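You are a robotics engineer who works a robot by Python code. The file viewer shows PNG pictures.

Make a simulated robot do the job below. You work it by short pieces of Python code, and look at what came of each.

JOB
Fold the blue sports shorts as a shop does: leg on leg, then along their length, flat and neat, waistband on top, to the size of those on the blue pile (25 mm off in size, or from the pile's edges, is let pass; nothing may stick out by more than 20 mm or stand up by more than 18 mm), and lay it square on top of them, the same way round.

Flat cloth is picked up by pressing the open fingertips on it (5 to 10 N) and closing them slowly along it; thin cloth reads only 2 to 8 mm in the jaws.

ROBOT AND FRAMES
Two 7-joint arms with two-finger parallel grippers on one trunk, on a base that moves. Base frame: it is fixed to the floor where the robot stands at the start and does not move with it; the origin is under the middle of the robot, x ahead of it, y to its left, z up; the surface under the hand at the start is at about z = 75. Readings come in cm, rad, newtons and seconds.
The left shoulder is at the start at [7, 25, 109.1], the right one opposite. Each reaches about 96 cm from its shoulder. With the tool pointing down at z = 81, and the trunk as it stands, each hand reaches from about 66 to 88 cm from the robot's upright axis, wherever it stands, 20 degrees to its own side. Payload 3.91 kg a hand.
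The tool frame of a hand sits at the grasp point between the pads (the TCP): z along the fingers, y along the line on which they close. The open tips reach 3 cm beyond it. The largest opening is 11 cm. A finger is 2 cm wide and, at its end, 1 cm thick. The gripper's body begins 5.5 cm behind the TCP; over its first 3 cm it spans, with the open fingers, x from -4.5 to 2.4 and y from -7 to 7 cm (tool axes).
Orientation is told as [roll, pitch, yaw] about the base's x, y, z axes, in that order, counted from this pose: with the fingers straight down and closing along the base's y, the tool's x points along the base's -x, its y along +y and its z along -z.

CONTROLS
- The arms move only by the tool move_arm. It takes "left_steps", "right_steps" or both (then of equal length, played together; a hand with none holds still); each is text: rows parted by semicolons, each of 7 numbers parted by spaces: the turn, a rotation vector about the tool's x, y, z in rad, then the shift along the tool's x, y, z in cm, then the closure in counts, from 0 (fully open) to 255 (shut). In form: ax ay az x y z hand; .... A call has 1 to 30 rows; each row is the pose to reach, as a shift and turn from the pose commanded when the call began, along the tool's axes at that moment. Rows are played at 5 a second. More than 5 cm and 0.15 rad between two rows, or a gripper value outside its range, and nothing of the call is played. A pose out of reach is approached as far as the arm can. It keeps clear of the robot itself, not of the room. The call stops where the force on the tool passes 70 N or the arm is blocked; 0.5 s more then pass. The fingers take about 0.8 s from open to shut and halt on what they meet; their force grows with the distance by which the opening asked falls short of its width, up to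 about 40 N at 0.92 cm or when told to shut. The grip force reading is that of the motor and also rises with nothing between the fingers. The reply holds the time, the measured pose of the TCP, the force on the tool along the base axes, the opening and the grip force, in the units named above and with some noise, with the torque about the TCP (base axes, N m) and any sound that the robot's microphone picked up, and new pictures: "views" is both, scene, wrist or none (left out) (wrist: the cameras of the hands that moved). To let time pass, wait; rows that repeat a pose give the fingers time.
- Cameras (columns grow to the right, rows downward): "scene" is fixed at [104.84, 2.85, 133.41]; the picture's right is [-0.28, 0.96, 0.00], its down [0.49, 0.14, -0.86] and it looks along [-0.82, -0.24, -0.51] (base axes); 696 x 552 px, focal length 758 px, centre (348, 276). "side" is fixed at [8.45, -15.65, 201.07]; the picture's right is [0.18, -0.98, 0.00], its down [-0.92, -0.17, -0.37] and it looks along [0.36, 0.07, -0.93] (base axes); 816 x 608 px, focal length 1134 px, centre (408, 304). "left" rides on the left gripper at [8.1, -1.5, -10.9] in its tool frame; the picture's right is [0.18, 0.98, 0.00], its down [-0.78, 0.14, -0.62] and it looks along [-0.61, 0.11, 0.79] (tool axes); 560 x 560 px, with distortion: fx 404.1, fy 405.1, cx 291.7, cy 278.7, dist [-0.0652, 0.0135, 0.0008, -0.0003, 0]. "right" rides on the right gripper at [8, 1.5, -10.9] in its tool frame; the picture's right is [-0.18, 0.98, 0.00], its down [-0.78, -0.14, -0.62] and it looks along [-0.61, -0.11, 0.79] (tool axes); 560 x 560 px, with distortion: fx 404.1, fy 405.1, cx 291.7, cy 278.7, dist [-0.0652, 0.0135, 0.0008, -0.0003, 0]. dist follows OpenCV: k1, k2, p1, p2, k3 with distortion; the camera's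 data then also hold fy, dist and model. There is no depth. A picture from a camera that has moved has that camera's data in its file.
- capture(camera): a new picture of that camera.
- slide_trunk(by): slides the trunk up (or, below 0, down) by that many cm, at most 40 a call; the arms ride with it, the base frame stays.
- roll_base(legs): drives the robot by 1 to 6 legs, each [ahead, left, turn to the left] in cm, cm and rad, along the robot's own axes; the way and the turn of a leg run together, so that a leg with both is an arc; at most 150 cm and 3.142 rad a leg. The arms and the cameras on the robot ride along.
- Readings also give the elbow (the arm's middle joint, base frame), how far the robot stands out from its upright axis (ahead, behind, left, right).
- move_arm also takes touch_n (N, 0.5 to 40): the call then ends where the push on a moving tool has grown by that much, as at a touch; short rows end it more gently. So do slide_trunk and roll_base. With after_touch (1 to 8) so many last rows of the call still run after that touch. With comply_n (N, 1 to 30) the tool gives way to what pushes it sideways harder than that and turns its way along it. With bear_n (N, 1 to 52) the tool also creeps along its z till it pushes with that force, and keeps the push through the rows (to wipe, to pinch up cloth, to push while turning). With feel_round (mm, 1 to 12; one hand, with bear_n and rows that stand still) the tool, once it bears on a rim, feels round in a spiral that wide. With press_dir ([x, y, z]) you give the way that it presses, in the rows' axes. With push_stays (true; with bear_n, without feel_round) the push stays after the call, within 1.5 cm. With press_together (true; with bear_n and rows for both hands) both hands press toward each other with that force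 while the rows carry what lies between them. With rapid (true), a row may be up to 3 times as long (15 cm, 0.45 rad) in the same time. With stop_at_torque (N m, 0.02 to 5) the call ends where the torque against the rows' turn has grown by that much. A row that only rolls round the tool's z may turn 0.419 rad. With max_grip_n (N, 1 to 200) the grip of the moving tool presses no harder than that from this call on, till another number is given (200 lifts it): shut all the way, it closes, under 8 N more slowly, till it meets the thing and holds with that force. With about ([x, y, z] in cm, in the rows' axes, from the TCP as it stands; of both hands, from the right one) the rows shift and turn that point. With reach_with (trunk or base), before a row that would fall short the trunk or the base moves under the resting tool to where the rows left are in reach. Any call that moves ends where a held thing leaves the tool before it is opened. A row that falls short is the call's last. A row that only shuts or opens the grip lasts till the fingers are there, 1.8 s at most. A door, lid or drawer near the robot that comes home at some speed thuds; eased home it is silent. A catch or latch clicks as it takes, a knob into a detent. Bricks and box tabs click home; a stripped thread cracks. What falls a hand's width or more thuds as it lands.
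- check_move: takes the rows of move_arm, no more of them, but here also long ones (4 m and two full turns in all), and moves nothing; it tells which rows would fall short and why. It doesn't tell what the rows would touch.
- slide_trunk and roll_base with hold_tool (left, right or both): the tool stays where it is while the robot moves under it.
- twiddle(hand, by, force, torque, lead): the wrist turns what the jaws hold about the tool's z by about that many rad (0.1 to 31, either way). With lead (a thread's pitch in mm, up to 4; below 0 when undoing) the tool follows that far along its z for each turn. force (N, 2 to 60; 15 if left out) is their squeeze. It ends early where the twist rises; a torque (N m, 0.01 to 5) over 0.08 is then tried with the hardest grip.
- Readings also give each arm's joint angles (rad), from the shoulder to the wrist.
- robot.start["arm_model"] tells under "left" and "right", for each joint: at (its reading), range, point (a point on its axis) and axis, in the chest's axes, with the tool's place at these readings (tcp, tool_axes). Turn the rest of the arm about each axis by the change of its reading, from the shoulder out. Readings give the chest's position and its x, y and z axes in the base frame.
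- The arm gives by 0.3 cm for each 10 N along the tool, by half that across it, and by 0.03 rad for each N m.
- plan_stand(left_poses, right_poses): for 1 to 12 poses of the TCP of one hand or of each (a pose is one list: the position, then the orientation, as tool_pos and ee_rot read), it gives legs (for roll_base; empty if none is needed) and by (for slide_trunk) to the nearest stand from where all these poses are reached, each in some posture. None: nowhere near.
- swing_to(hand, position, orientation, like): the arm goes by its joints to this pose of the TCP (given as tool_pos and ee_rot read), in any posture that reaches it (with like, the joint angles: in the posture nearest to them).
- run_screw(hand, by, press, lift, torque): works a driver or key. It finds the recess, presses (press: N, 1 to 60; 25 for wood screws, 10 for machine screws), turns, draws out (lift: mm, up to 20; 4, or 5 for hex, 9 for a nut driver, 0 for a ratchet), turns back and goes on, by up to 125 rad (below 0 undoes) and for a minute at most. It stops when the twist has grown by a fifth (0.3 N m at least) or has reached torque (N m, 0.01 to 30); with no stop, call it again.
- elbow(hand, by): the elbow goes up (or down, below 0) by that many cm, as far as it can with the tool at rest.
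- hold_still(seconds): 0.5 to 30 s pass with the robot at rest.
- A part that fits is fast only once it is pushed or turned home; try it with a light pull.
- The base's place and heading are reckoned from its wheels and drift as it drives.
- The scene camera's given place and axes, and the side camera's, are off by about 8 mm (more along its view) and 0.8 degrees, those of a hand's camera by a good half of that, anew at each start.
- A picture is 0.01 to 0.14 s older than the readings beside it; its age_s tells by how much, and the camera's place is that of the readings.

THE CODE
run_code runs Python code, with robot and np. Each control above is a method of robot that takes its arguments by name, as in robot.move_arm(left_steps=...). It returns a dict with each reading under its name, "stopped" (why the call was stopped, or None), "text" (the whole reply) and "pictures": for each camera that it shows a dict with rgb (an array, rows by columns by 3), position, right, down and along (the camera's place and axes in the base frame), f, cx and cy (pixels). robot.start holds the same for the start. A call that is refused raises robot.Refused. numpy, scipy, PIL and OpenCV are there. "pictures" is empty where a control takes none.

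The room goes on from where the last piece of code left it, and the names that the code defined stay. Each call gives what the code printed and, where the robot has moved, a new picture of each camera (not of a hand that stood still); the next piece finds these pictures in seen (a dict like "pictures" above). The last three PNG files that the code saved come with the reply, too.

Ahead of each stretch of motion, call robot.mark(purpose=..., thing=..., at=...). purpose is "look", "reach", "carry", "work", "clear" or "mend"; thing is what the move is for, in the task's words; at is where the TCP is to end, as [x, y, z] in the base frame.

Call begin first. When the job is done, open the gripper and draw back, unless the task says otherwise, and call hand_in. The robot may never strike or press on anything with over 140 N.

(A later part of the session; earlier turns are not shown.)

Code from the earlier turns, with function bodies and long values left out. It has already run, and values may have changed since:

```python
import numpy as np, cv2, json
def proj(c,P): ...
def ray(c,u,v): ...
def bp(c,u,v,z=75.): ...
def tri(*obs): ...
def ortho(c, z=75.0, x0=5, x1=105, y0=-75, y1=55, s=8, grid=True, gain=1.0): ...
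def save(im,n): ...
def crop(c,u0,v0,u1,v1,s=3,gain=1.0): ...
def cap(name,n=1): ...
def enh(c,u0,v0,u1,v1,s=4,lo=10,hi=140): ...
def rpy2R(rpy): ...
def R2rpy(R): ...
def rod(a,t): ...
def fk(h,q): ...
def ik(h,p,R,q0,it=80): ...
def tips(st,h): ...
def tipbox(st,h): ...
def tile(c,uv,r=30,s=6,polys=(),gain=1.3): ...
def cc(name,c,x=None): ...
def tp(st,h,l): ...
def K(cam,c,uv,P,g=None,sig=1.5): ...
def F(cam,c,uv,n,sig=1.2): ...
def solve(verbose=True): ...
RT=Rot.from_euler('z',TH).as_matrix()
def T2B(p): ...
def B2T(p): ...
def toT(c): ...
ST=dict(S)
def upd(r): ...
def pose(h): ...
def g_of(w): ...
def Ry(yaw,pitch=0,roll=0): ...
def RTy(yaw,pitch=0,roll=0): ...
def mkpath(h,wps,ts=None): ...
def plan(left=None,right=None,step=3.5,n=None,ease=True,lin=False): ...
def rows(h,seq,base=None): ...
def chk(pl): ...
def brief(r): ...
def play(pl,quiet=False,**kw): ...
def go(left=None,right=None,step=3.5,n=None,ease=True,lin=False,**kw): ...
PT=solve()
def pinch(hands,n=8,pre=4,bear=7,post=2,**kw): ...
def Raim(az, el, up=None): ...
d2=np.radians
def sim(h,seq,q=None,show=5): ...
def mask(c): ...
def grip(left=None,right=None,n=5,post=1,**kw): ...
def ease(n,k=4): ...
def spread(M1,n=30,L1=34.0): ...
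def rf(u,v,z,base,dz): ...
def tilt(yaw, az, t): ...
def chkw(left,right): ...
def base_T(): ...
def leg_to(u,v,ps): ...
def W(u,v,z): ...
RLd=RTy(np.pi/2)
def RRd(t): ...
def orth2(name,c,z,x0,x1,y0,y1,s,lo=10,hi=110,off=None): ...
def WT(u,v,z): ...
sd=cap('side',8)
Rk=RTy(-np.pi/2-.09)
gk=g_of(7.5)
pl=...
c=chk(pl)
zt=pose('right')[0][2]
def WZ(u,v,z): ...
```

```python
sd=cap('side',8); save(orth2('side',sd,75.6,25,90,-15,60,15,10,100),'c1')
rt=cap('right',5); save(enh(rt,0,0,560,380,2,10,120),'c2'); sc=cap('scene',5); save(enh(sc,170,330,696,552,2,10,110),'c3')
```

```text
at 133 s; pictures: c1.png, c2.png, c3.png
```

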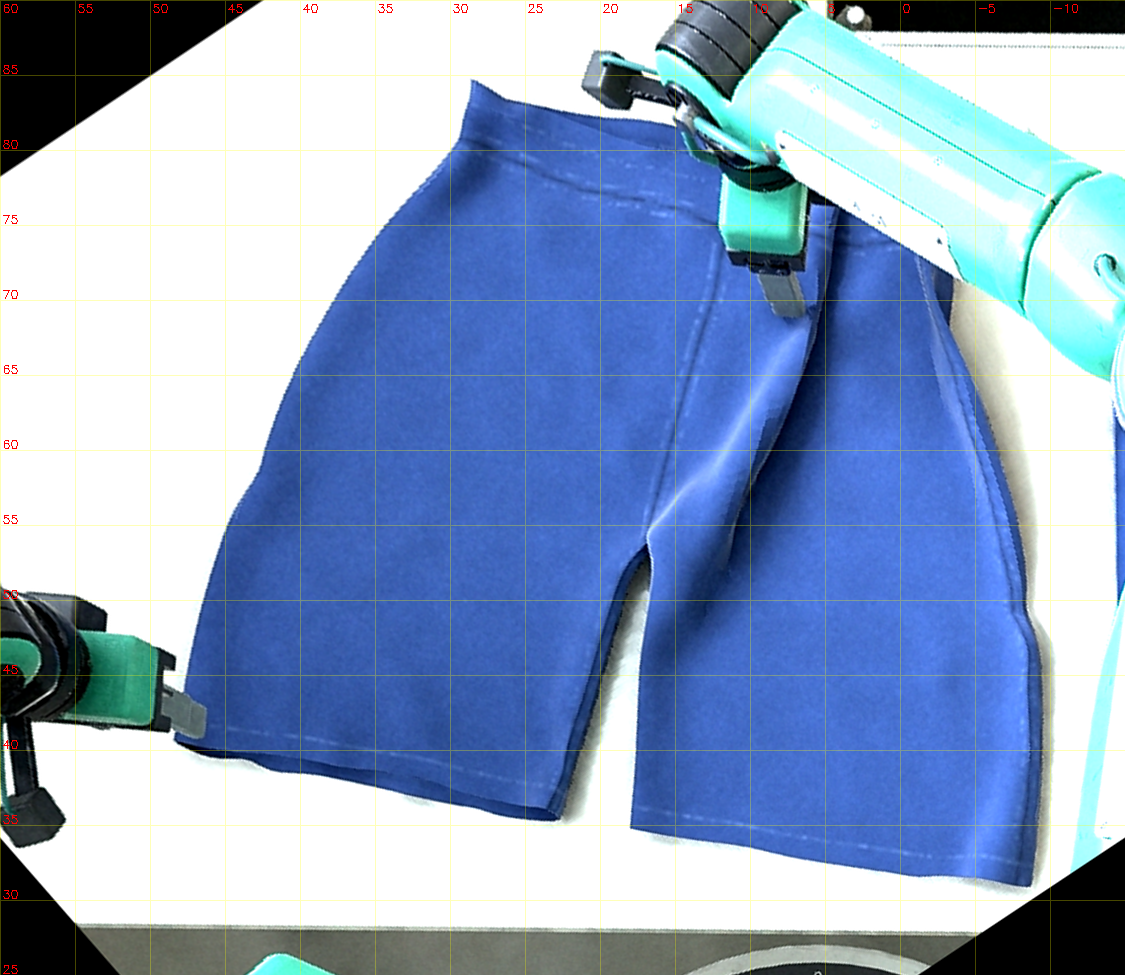

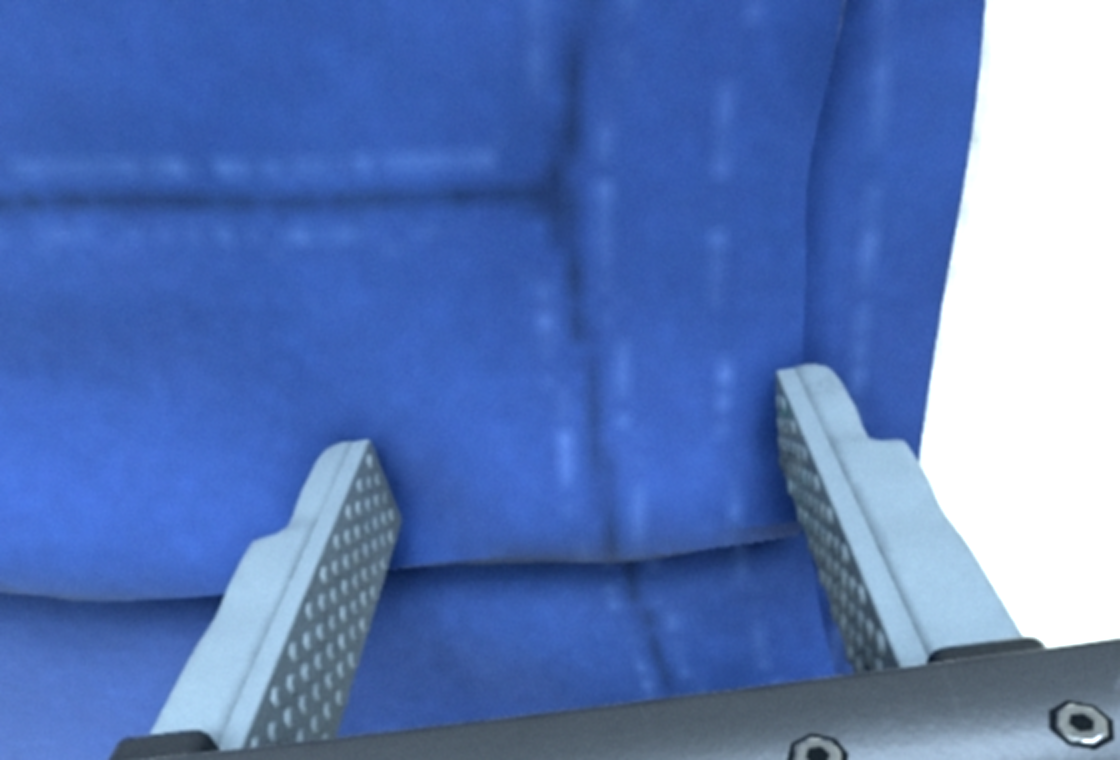

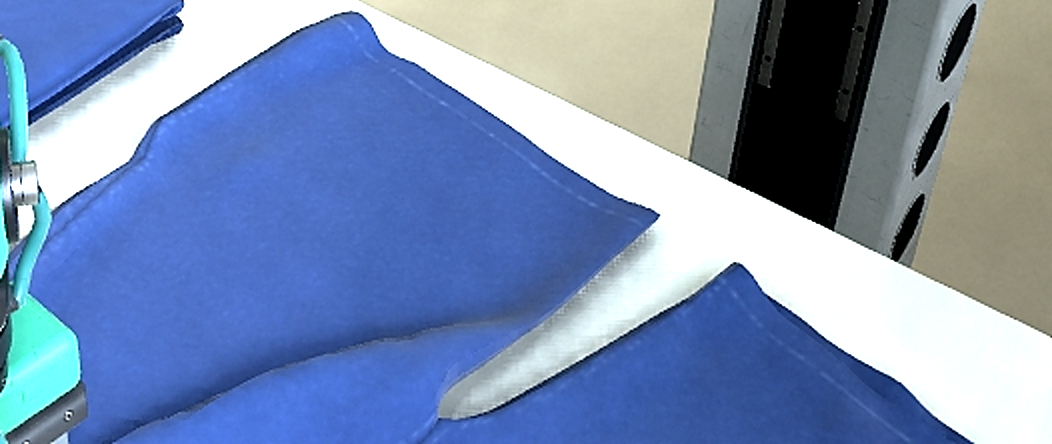

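```python
Rk=RTy(-np.pi/2-.1); RLk=RTy(0.)
robot.mark(purpose='mend',thing='waistband corners of the blue sports shorts: stretch the pleat out',at=list(np.round(WT(78,-1,79),1)))
pl=plan(left=[(WT(50,45,87.5),RLk,g_of(3)),(WT(72,32,87),RLk,255),(WT(81.6,26.3,82),RLk,255)],
        right=[(WZ(73.6,7.3,82.5),Rk,gk),(WT(76,2,84.5),Rk,g_of(6)),(WT(78,-1,84),Rk,g_of(5))],step=3.2)
c=chk(pl)
if 'every row' in c['text']: r=play(pl)
rt=cap('right',5); lf=cap('left',5); sd=cap('side',5)
save(np.hstack([enh(rt,100,0,500,380,2,10,120),enh(lf,100,0,500,380,2,10,120)]),'c1')
save(orth2('right',rt,75.8,66,86,-10,10,40,10,120),'c2')
```

```text
every row is in reach
t=137.6 stopped=None
 l T[81.3 25.4 82.1] B[84.7 -8.8 82.1] rpy[ 0.    0.   -0.41] F[0.5, 0.0, 0.0] w=0.00 gf=27.4
 r T[77.8 -1.9 84. ] B[ 70.7 -32.5  84. ] rpy[ 0.   -0.   -2.08] F[0.4, -0.4, -0.2] w=5.11 gf=0.0
left joints allow a turn about the tool's z of: [3.491, -2.443] | right joints allow a turn about the tool's z of: [3.84, -2.094]
at 138 s; pictures: scene, right, left, side, c1.png, c2.png
```

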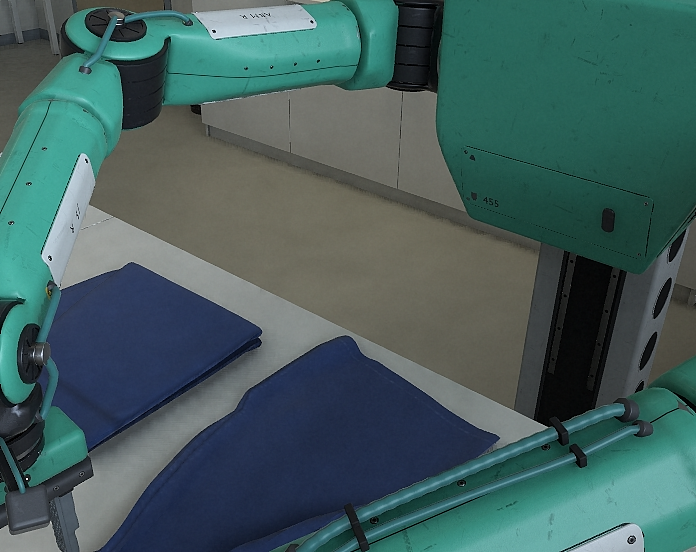

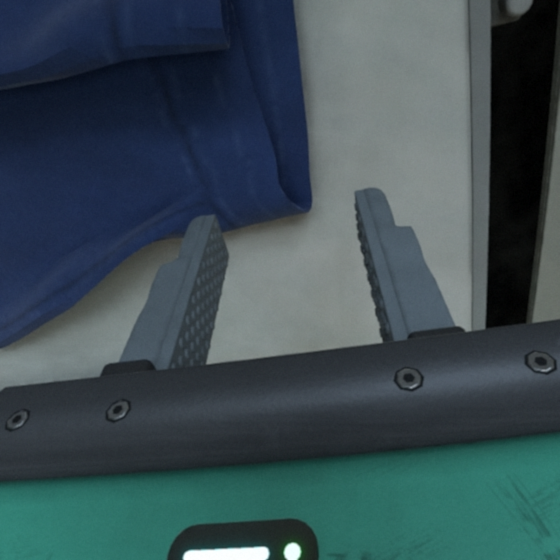

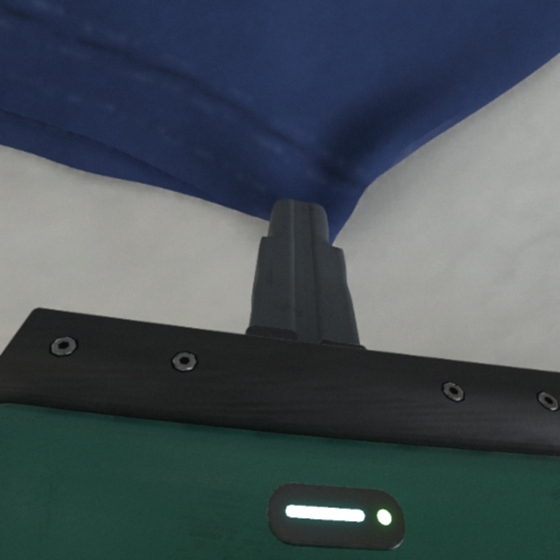

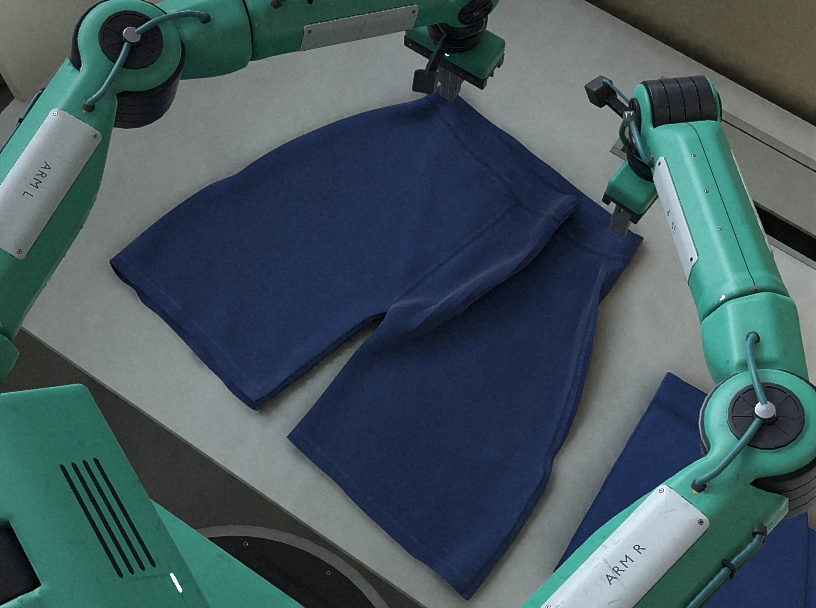

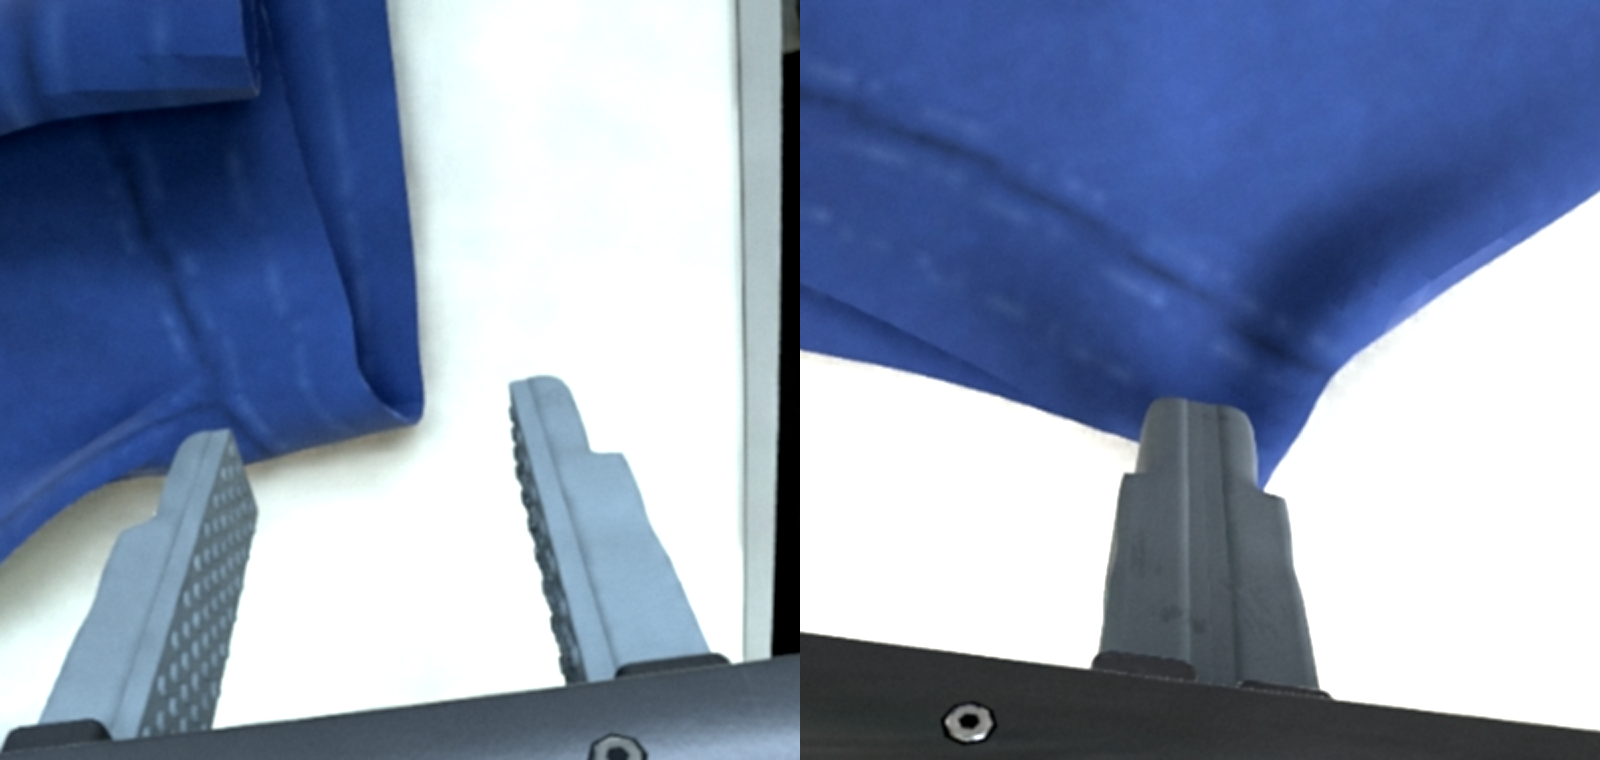

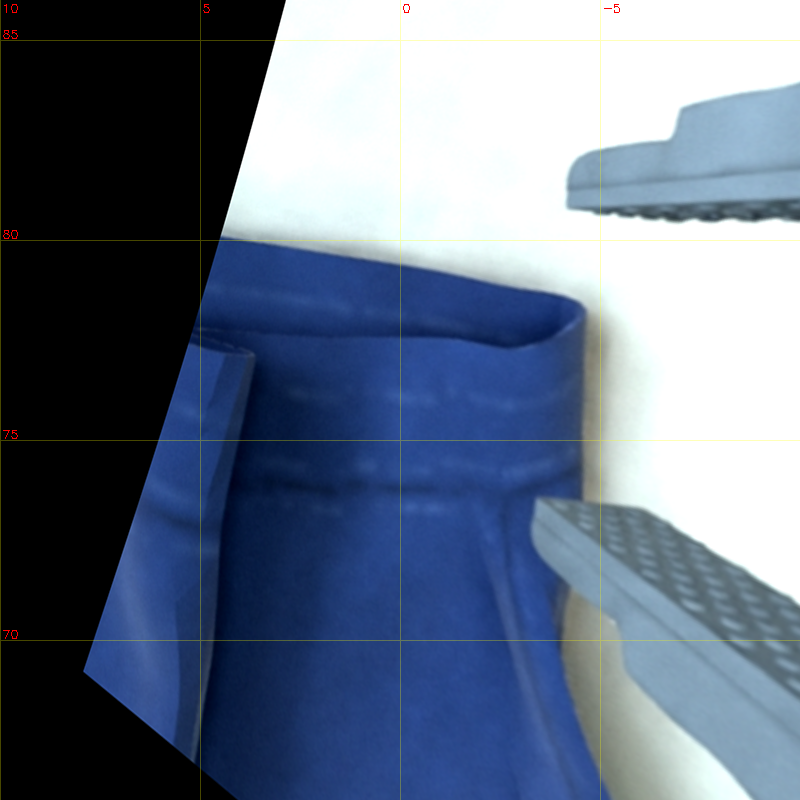

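```python
p,R=pose('left')
r=go(left=[(p+[0,0,-1.5],R,255)],right=[(W(76.3,-1.3,80.6),RTy(-np.pi/2),g_of(4.1))],n=5,quiet=True)
p,R=pose('left')
r=go(left=[(np.array([p[0],p[1],78.2]),R,255)],n=5,ease=False,touch_n=5)
r=upd(robot.move_arm(left_steps='0 0 0 0 0 0 255; 0 0 0 0 0 0 255; 0 0 0 0 0 0 255',bear_n=7,push_stays=True)); brief(r)
r=go(right=[(W(76.3,-1.3,77.8),RTy(-np.pi/2),g_of(4.1))],n=7,ease=False,touch_n=2.5,views='wrist')
save(enh(r['pictures']['right'],100,0,500,380,2,10,120),'c1')
```

```text
t=140.7 stopped=stopped in row 5 (left hand): the force on the tool changed by as much as was asked; the commanded pose now lies on the row's line, as far along as the tool got
 l T[81.4 25.5 78.9] B[84.8 -8.7 78.9] rpy[ 0.    0.   -0.41] F[0.3, 0.2, 2.1] w=0.00 gf=27.5
 r T[76.2 -1.3 80.6] B[ 69.5 -31.3  80.6] rpy[ 0.    0.   -1.97] F[0.2, -0.8, -0.3] w=4.10 gf=0.1
left joints allow a turn about the tool's z of: [3.491, -2.443] | stopped in row 5 (left hand): the force on the tool changed by as much as was asked; the commanded pose now lies on the row's line, as far along as the tool got
t=141.4 stopped=None
 l T[81.3 25.5 78.8] B[84.8 -8.7 78.8] rpy[ 0.    0.   -0.41] F[0.0, -0.1, 6.6] w=0.00 gf=27.3
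 r T[76.2 -1.3 80.7] B[ 69.5 -31.3  80.7] rpy[ 0.    0.   -1.97] F[0.3, -0.7, -0.5] w=4.10 gf=0.0
left joints allow a turn about the tool's z of: [3.491, -2.443]
t=143.6 stopped=stopped in row 7 (right hand): the force on the tool changed by as much as was asked; the commanded pose now lies on the row's line, as far along as the tool got
 l T[81.3 25.5 78.8] B[84.8 -8.7 78.8] rpy[ 0.    0.   -0.41] F[0.5, 0.5, 6.5] w=0.00 gf=27.4
 r T[76.2 -1.3 78.1] B[ 69.5 -31.3  78.1] rpy[ 0.   -0.   -1.97] F[0.6, -0.9, 1.0] w=4.10 gf=0.1
right joints allow a turn about the tool's z of: [3.84, -2.094] | stopped in row 7 (right hand): the force on the tool changed by as much as was asked; the commanded pose now lies on the row's line, as far along as the tool got
at 144 s; pictures: scene, right, left, side, c1.png
```

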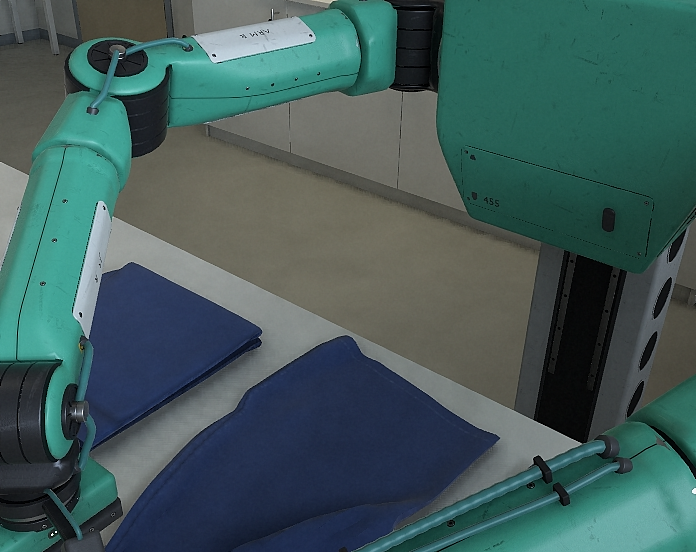

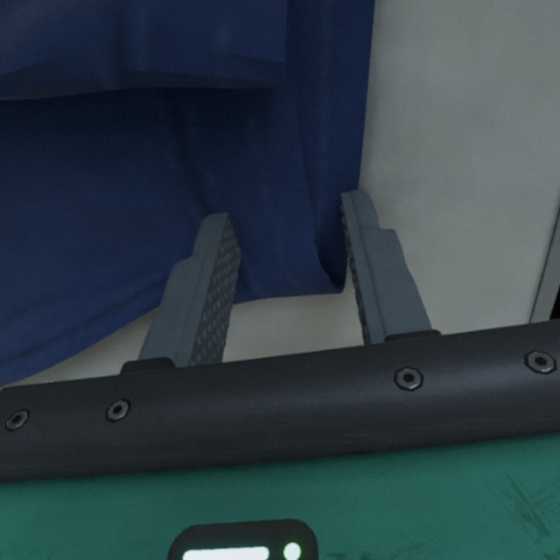

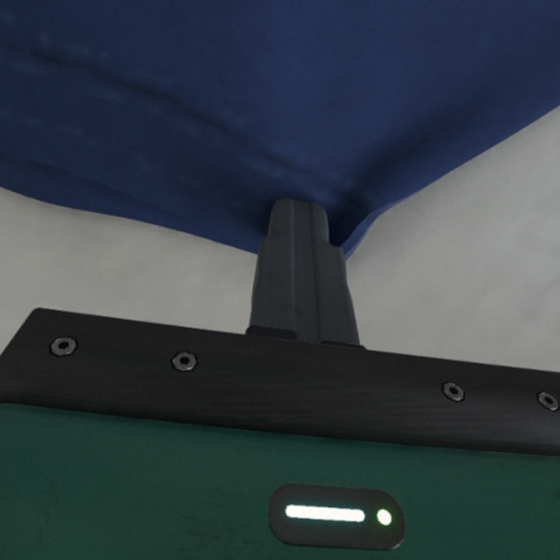

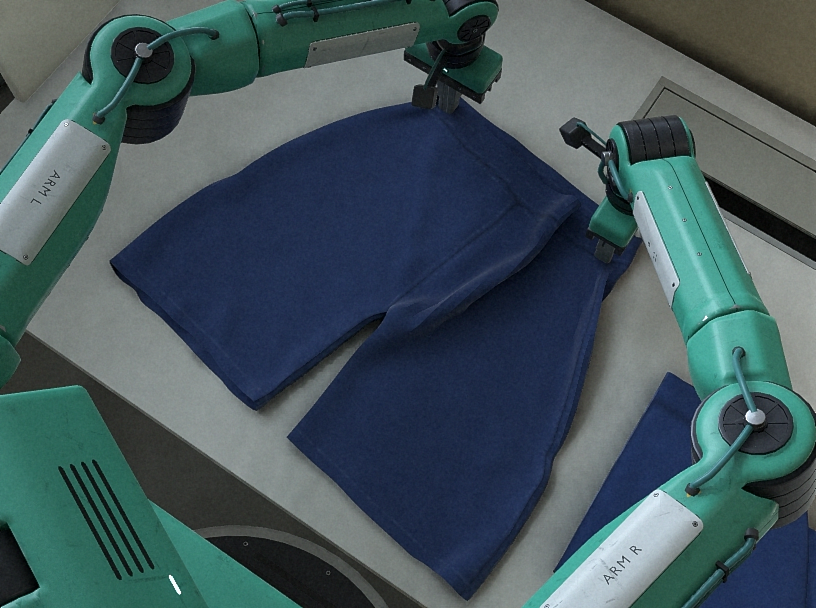

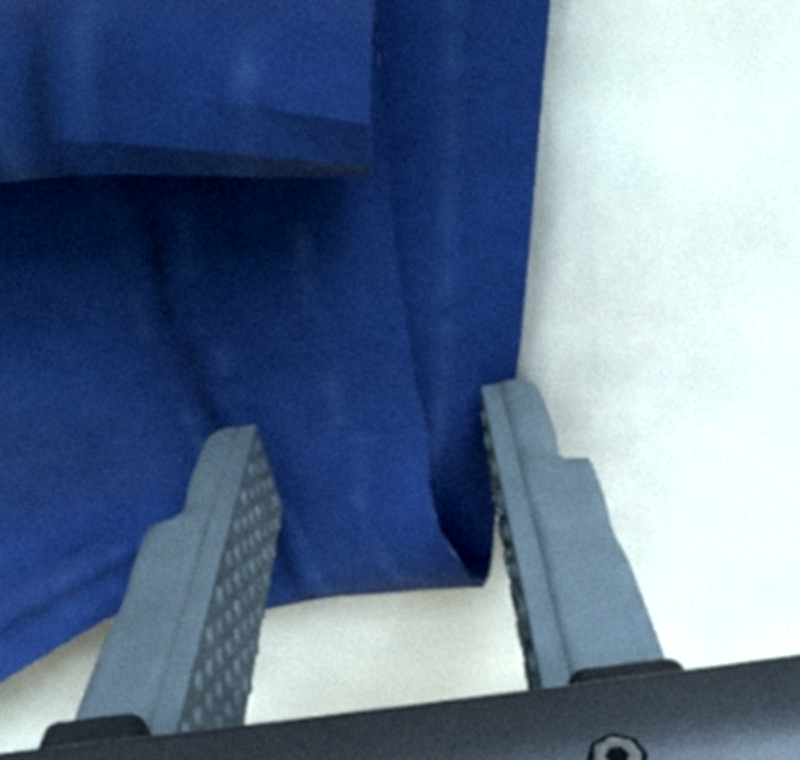

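```python
p,R=pose('right'); q=B2T(p); zr=p[2]+.06
ws=np.linspace(4.1,0,8)[1:]
pl={'right':[(W(q[0]-2.05+max(w,.3)/2,q[1],zr),R,g_of(w)) for w in ws]}
pl['right'].append(pl['right'][-1])
r=play(pl,views='wrist'); save(enh(r['pictures']['right'],100,0,500,380,2,10,120),'c1')
```

```text
t=146.3 stopped=None
 l T[81.3 25.5 78.8] B[84.8 -8.7 78.8] rpy[ 0.    0.   -0.41] F[0.3, 0.6, 6.6] w=0.00 gf=27.7
 r T[74.4 -1.2 78.1] B[ 67.9 -30.6  78.1] rpy[-0.    0.   -1.97] F[0.4, -1.2, 1.0] w=0.28 gf=37.7
right joints allow a turn about the tool's z of: [3.84, -2.094]
at 146 s; pictures: scene, right, side, c1.png
```

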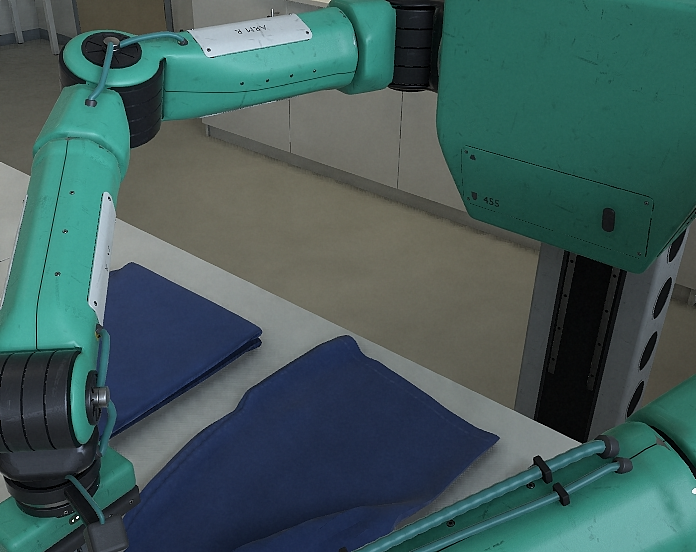

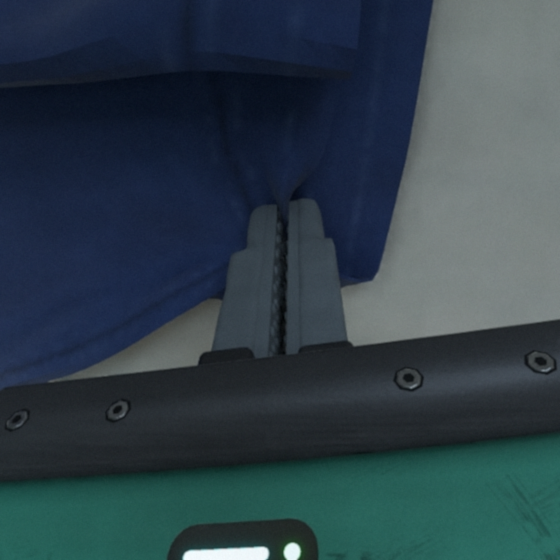

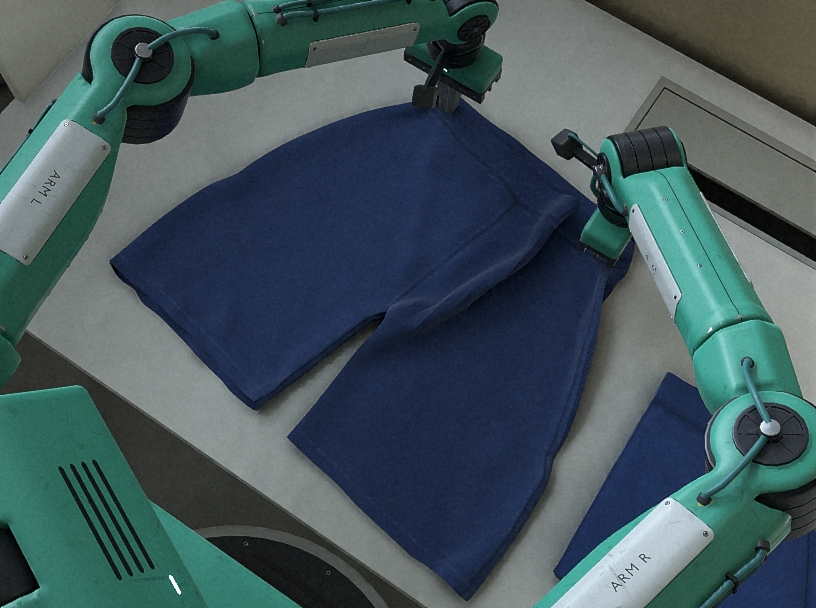

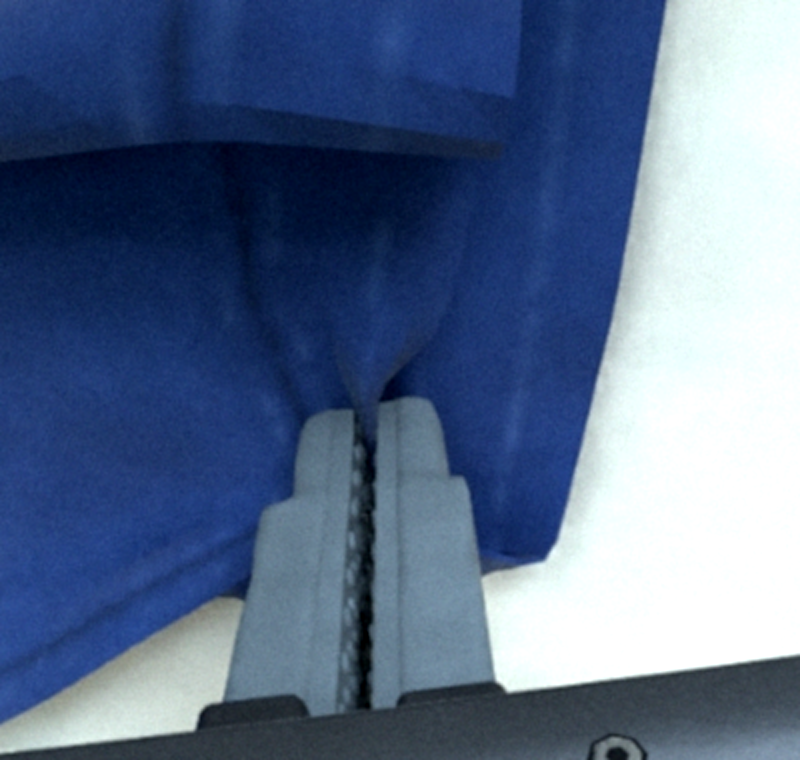

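```python
robot.mark(purpose='mend',thing='waistband of the blue sports shorts: stretch the pleat out',at=list(np.round(W(76.8,-5.3,79.5),1)))
Rk=RTy(-np.pi/2-.12)
r=go(right=[(W(75,-2,80.6),R,255),(W(76.6,-5.3,80.4),Rk,255)],step=1.1)
p,R=pose('left')
r=go(left=[(p+T2B([.2,2.4,0]),R,255)],n=5,ease=False,bear_n=6,push_stays=True)
sd=cap('side',6); save(orth2('side',sd,75.6,25,90,-15,60,15,10,100),'c1')
```

```text
t=148.3 stopped=None
 l T[81.3 25.5 78.8] B[84.8 -8.7 78.8] rpy[ 0.    0.   -0.41] F[0.6, 0.5, 6.4] w=0.00 gf=27.3
 r T[76.6 -5.3 80.4] B[ 68.3 -35.1  80.4] rpy[ 0.   0.  -2.1] F[0.4, 0.3, -0.6] w=0.28 gf=38.3
right joints allow a turn about the tool's z of: [3.84, -2.094]
t=149.7 stopped=None
 l T[81.5 27.7 78.8] B[85.8 -6.7 78.8] rpy[-0.    0.   -0.41] F[-1.1, -3.3, 7.1] w=0.00 gf=28.1
 r T[76.6 -5.2 80.4] B[ 68.3 -35.1  80.4] rpy[ 0.   0.  -2.1] F[1.3, 1.6, -0.6] w=0.28 gf=37.8
left joints allow a turn about the tool's z of: [3.491, -2.443]
at 150 s; pictures: scene, right, left, side, c1.png
```

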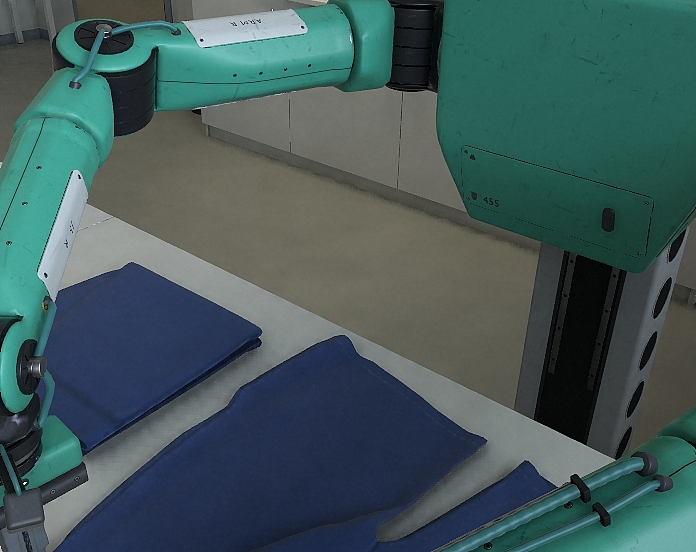

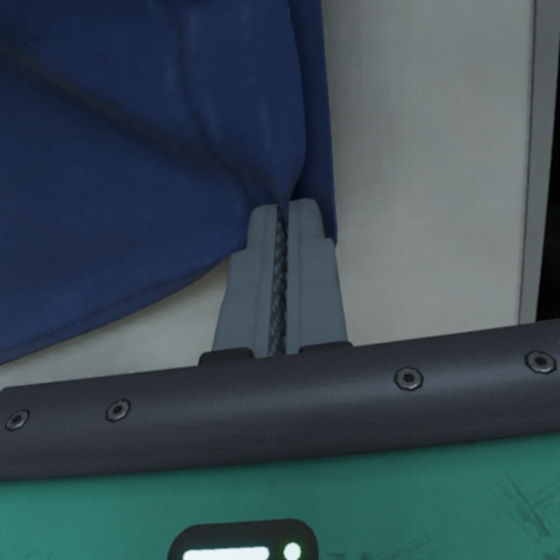

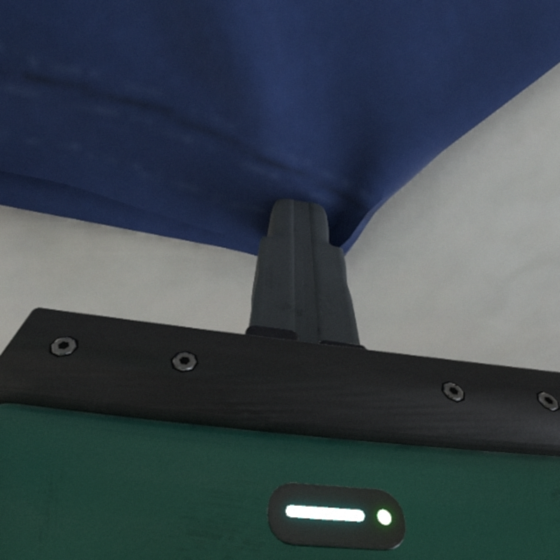

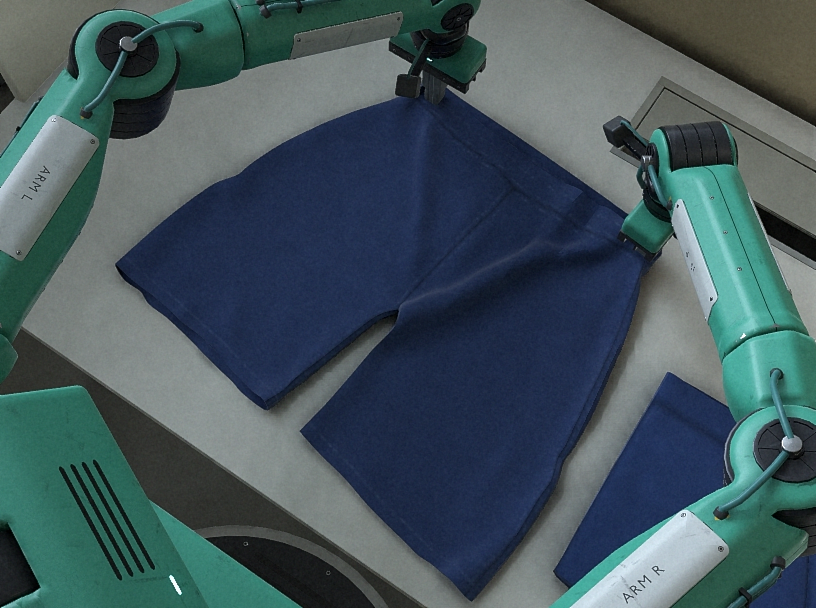

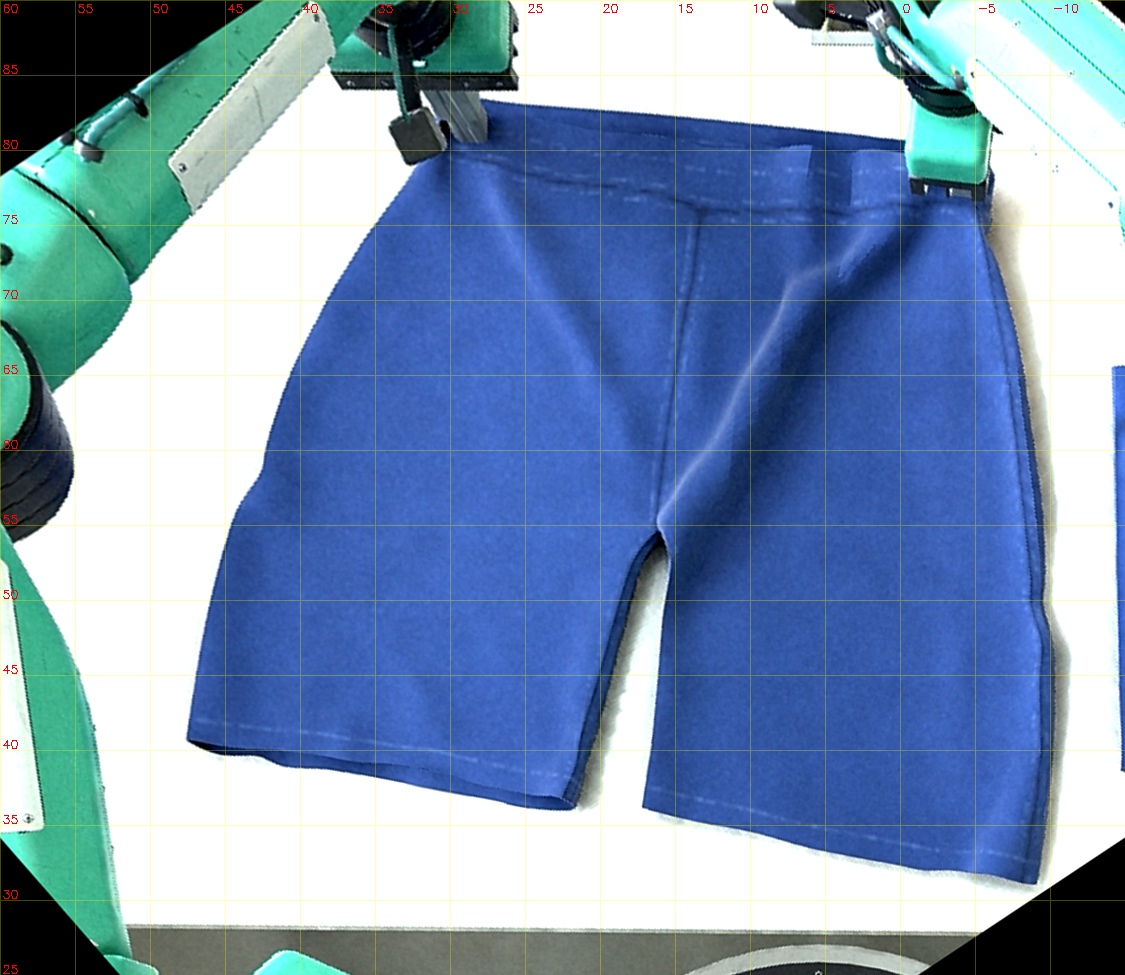

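```python
robot.mark(purpose='clear',thing='waistband of the blue sports shorts',at=list(np.round(W(77,-5,86),1)))
r=go(right=[(W(76.7,-5.6,79.0),Rk,255),(W(76.9,-5.6,79.1),Rk,g_of(2)),(W(77.1,-5.6,79.8),Rk,g_of(4.5))],n=7,ease=False,quiet=True)
p,R=pose('left')
pl=plan(left=[(p+[0,0,3.5],R,255),(WT(76,34,88),RTy(-.1),g_of(1.5)),(WT(55,46,89),RTy(-.15),g_of(4.5))],
        right=[(W(77.3,-5.6,83),Rk,g_of(5)),(W(77,-6,88),RTy(-1.45),g_of(5)),(W(73,-8,93),RTy(-.7),g_of(5))],step=3)
c=chk(pl)
if 'every row' in c['text']: r=play(pl)
sd=cap('side',8); save(orth2('side',sd,75.6,25,90,-15,60,15,10,100),'c1')
```

```text
every row is in reach
t=155.5 stopped=None
 l T[54.7 45.3 88.8] B[68.2 20.  88.8] rpy[ 0.   -0.   -0.56] F[0.7, -0.1, 0.5] w=4.50 gf=0.0
 r T[73. -8. 93.] B[ 63.9 -36.2  93. ] rpy[ 0.  -0.  -1.1] F[0.4, -0.7, -0.5] w=5.10 gf=0.1
left joints allow a turn about the tool's z of: [3.665, -2.269] | right joints allow a turn about the tool's z of: [4.887, -1.222]
at 156 s; pictures: scene, right, left, side, c1.png
```

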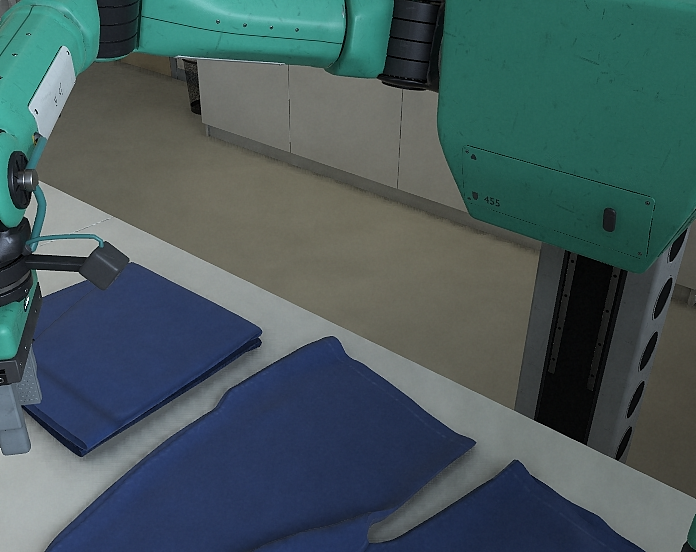

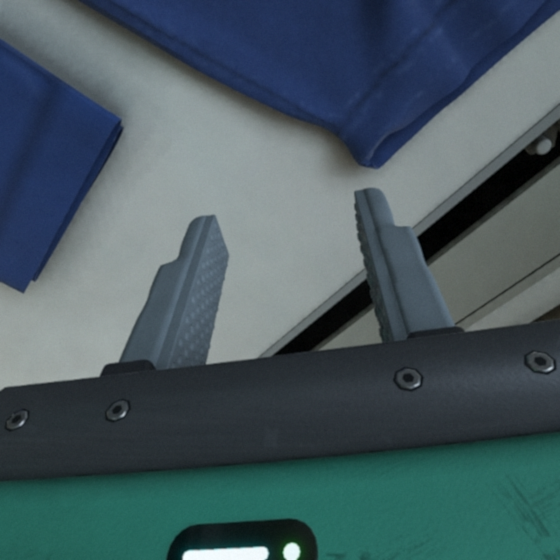

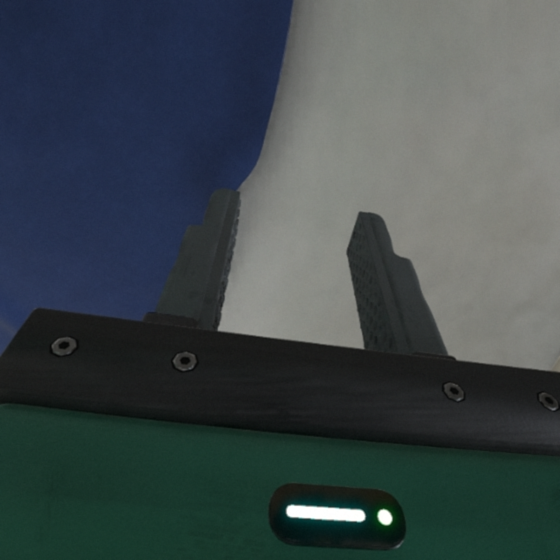

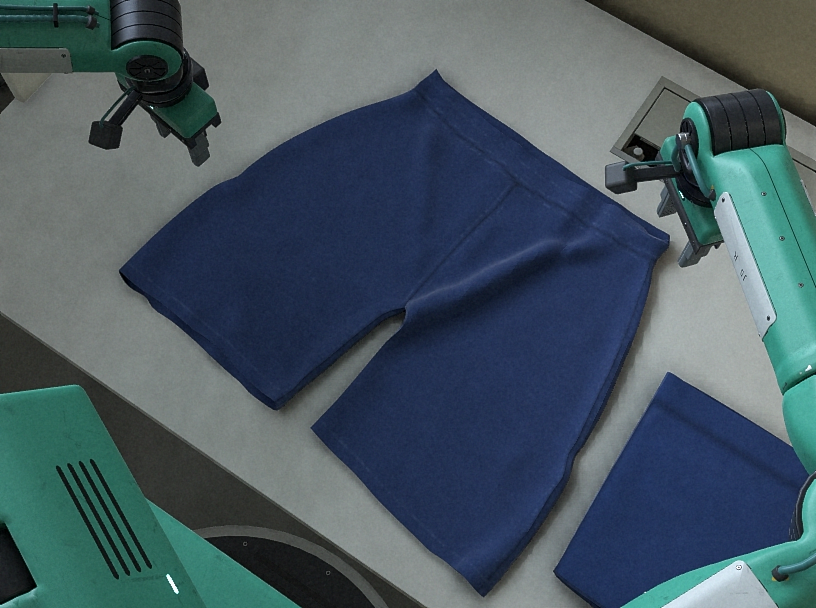

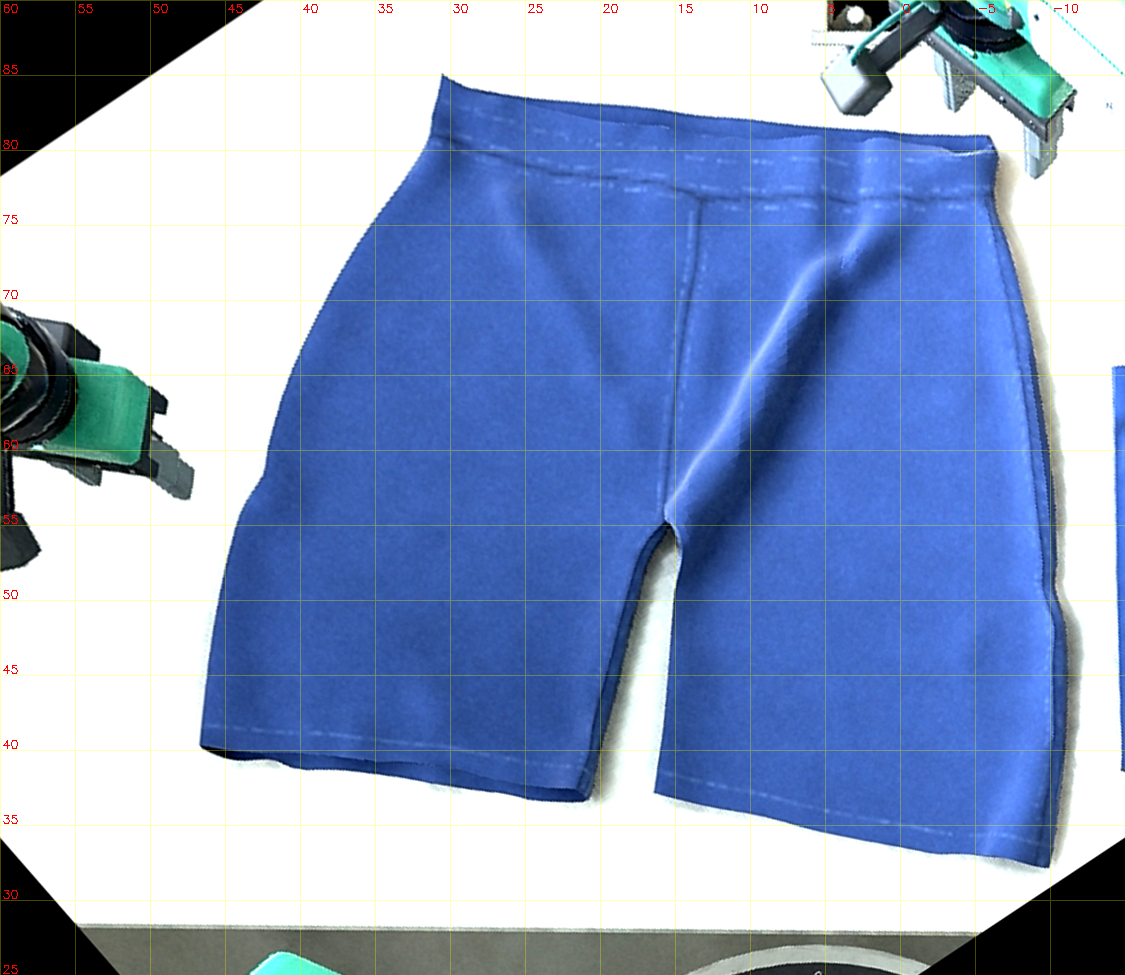

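```python
print(base_T()); leg=leg_to(5.0,17.5,d2(8)); print(leg)
robot.mark(purpose='reach',thing='left side of the blue sports shorts, for the leg-on-leg fold',at=list(np.round(WT(82,29,79),1)))
r=upd(robot.roll_base(legs=[leg])); brief(r); print(base_T())
ang=d2(-7.7); ax_=np.array([np.cos(ang),np.sin(ang),0]); wv=np.array([-np.sin(ang),np.cos(ang),0])
def RF(roll=0.,pitch=0.,yaw=0.):
    # closing across the shorts; roll>0: fingers point left; pitch>0: fingers point away from the robot
    a=rod(np.array([0,0,1.]),yaw)
    return RT@rod(a@ax_,roll)@rod(a@wv,-pitch)@Ry(ang+yaw)
print(B2T(RF(.3)[:,2]),B2T(RF(0,.3)[:,2]))
pl=plan(left=[(WT(47,46,88),RF(),g_of(4.5)),(WT(42.6,44.7,84),RF(),g_of(4.5))],
        right=[(WT(78,20,90),RF(0,.1),g_of(4.6)),(WT(81.6,29.2,84),RF(0,.12),g_of(4.6))])
c=chk(pl)
```

```text
[ 2.42 11.69 -0.01]
[2.96, 5.64, 0.1491]
t=157.2 stopped=None
 l T[51.6 58.6 88.8] B[70.6 33.4 88.8] rpy[ 0.    0.   -0.41] F[0.1, 0.2, -0.1] w=4.50 gf=0.1
 r T[77.8  8.7 93. ] B[ 74.9 -22.8  93. ] rpy[ 0.   -0.   -0.95] F[0.5, -0.6, 0.0] w=5.10 gf=0.0
[ 5.3  17.61  0.15]
[ 0.04  0.29 -0.96] [ 0.29 -0.04 -0.96]
every row is in reach
at 157 s; pictures: scene, right, left, side
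```

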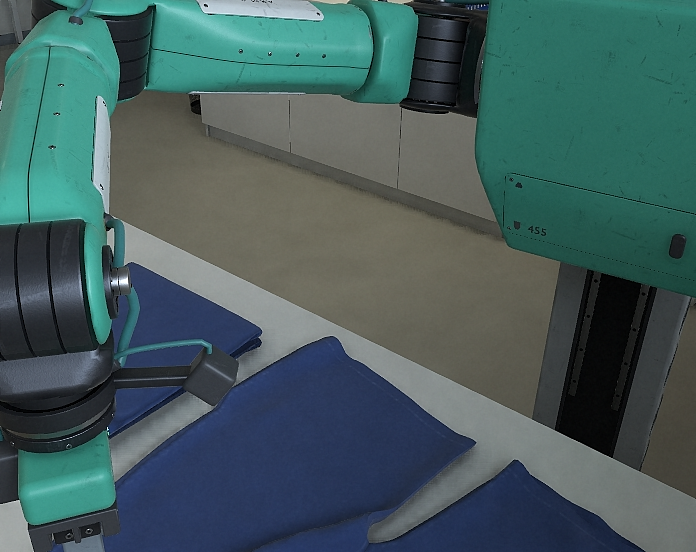

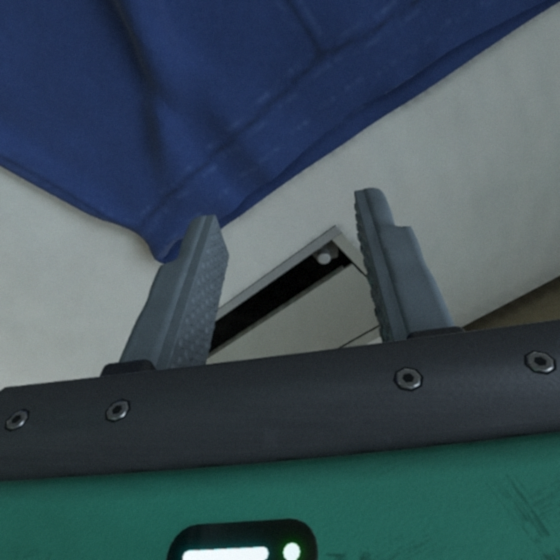

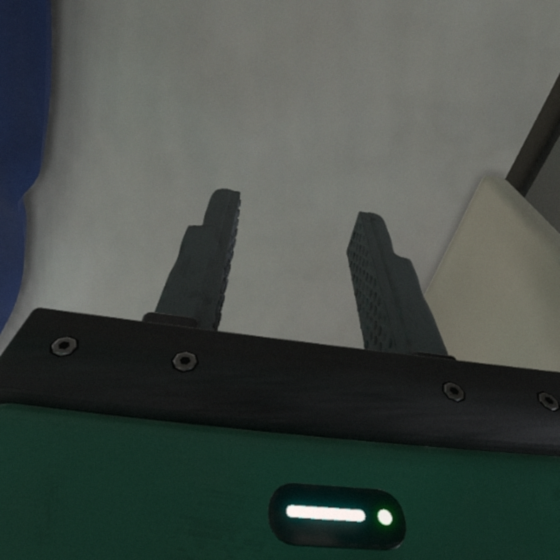

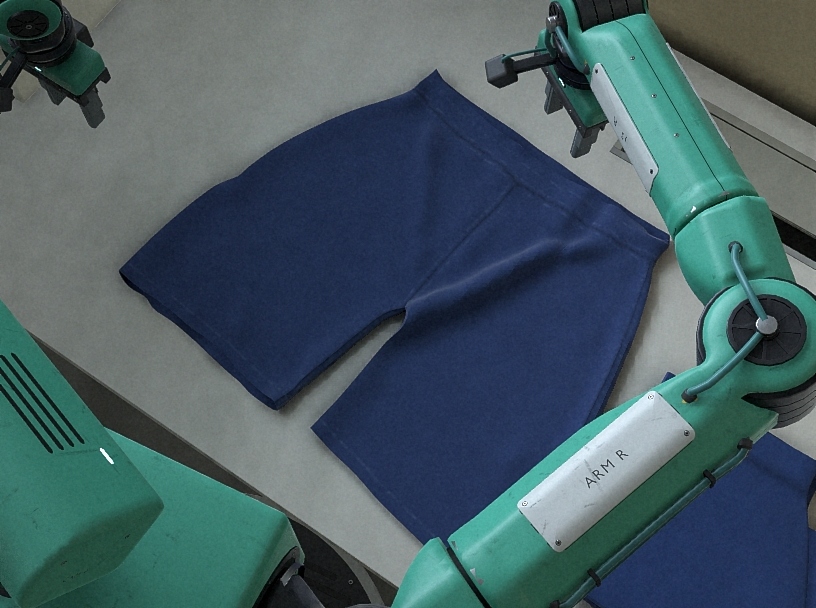

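```python
print('hatch by right cam',bp(toT(cc('right',seen['right'])),335.5,226,75.15),B2T(PT['hatch']))
r=play(pl); print(ST['left_elbow'],ST['right_elbow'],ST['right_joint angles'])
rt=cap('right',4); lf=cap('left',4)
save(np.hstack([orth2('right',rt,75.7,74,90,20,38,35,10,120),orth2('left',lf,76.0,35,51,36,54,35,10,120)]),'c1')
```

```text
hatch by right cam [87.16  5.29 75.15] [87.27  5.98 75.16]
t=159.8 stopped=None
 l T[42.3 43.9 84. ] B[56.2 23.6 84. ] rpy[ 0.    0.   -0.54] F[0.4, -0.1, 0.0] w=4.50 gf=0.1
 r T[81.4 28.5 84. ] B[86. -6. 84.] rpy[-0.   -0.12 -0.54] F[0.7, -0.4, -0.6] w=4.80 gf=0.0
left joints allow a turn about the tool's z of: [4.189, -1.92] | right joints allow a turn about the tool's z of: [5.061, -0.873]
[57.81, 59.09, 113.5] [51.22, -21.3, 110.0] [1.576, 0.017, -1.841, 0.822, -1.489, 1.319, -2.054]
at 160 s; pictures: scene, right, left, side, c1.png
```

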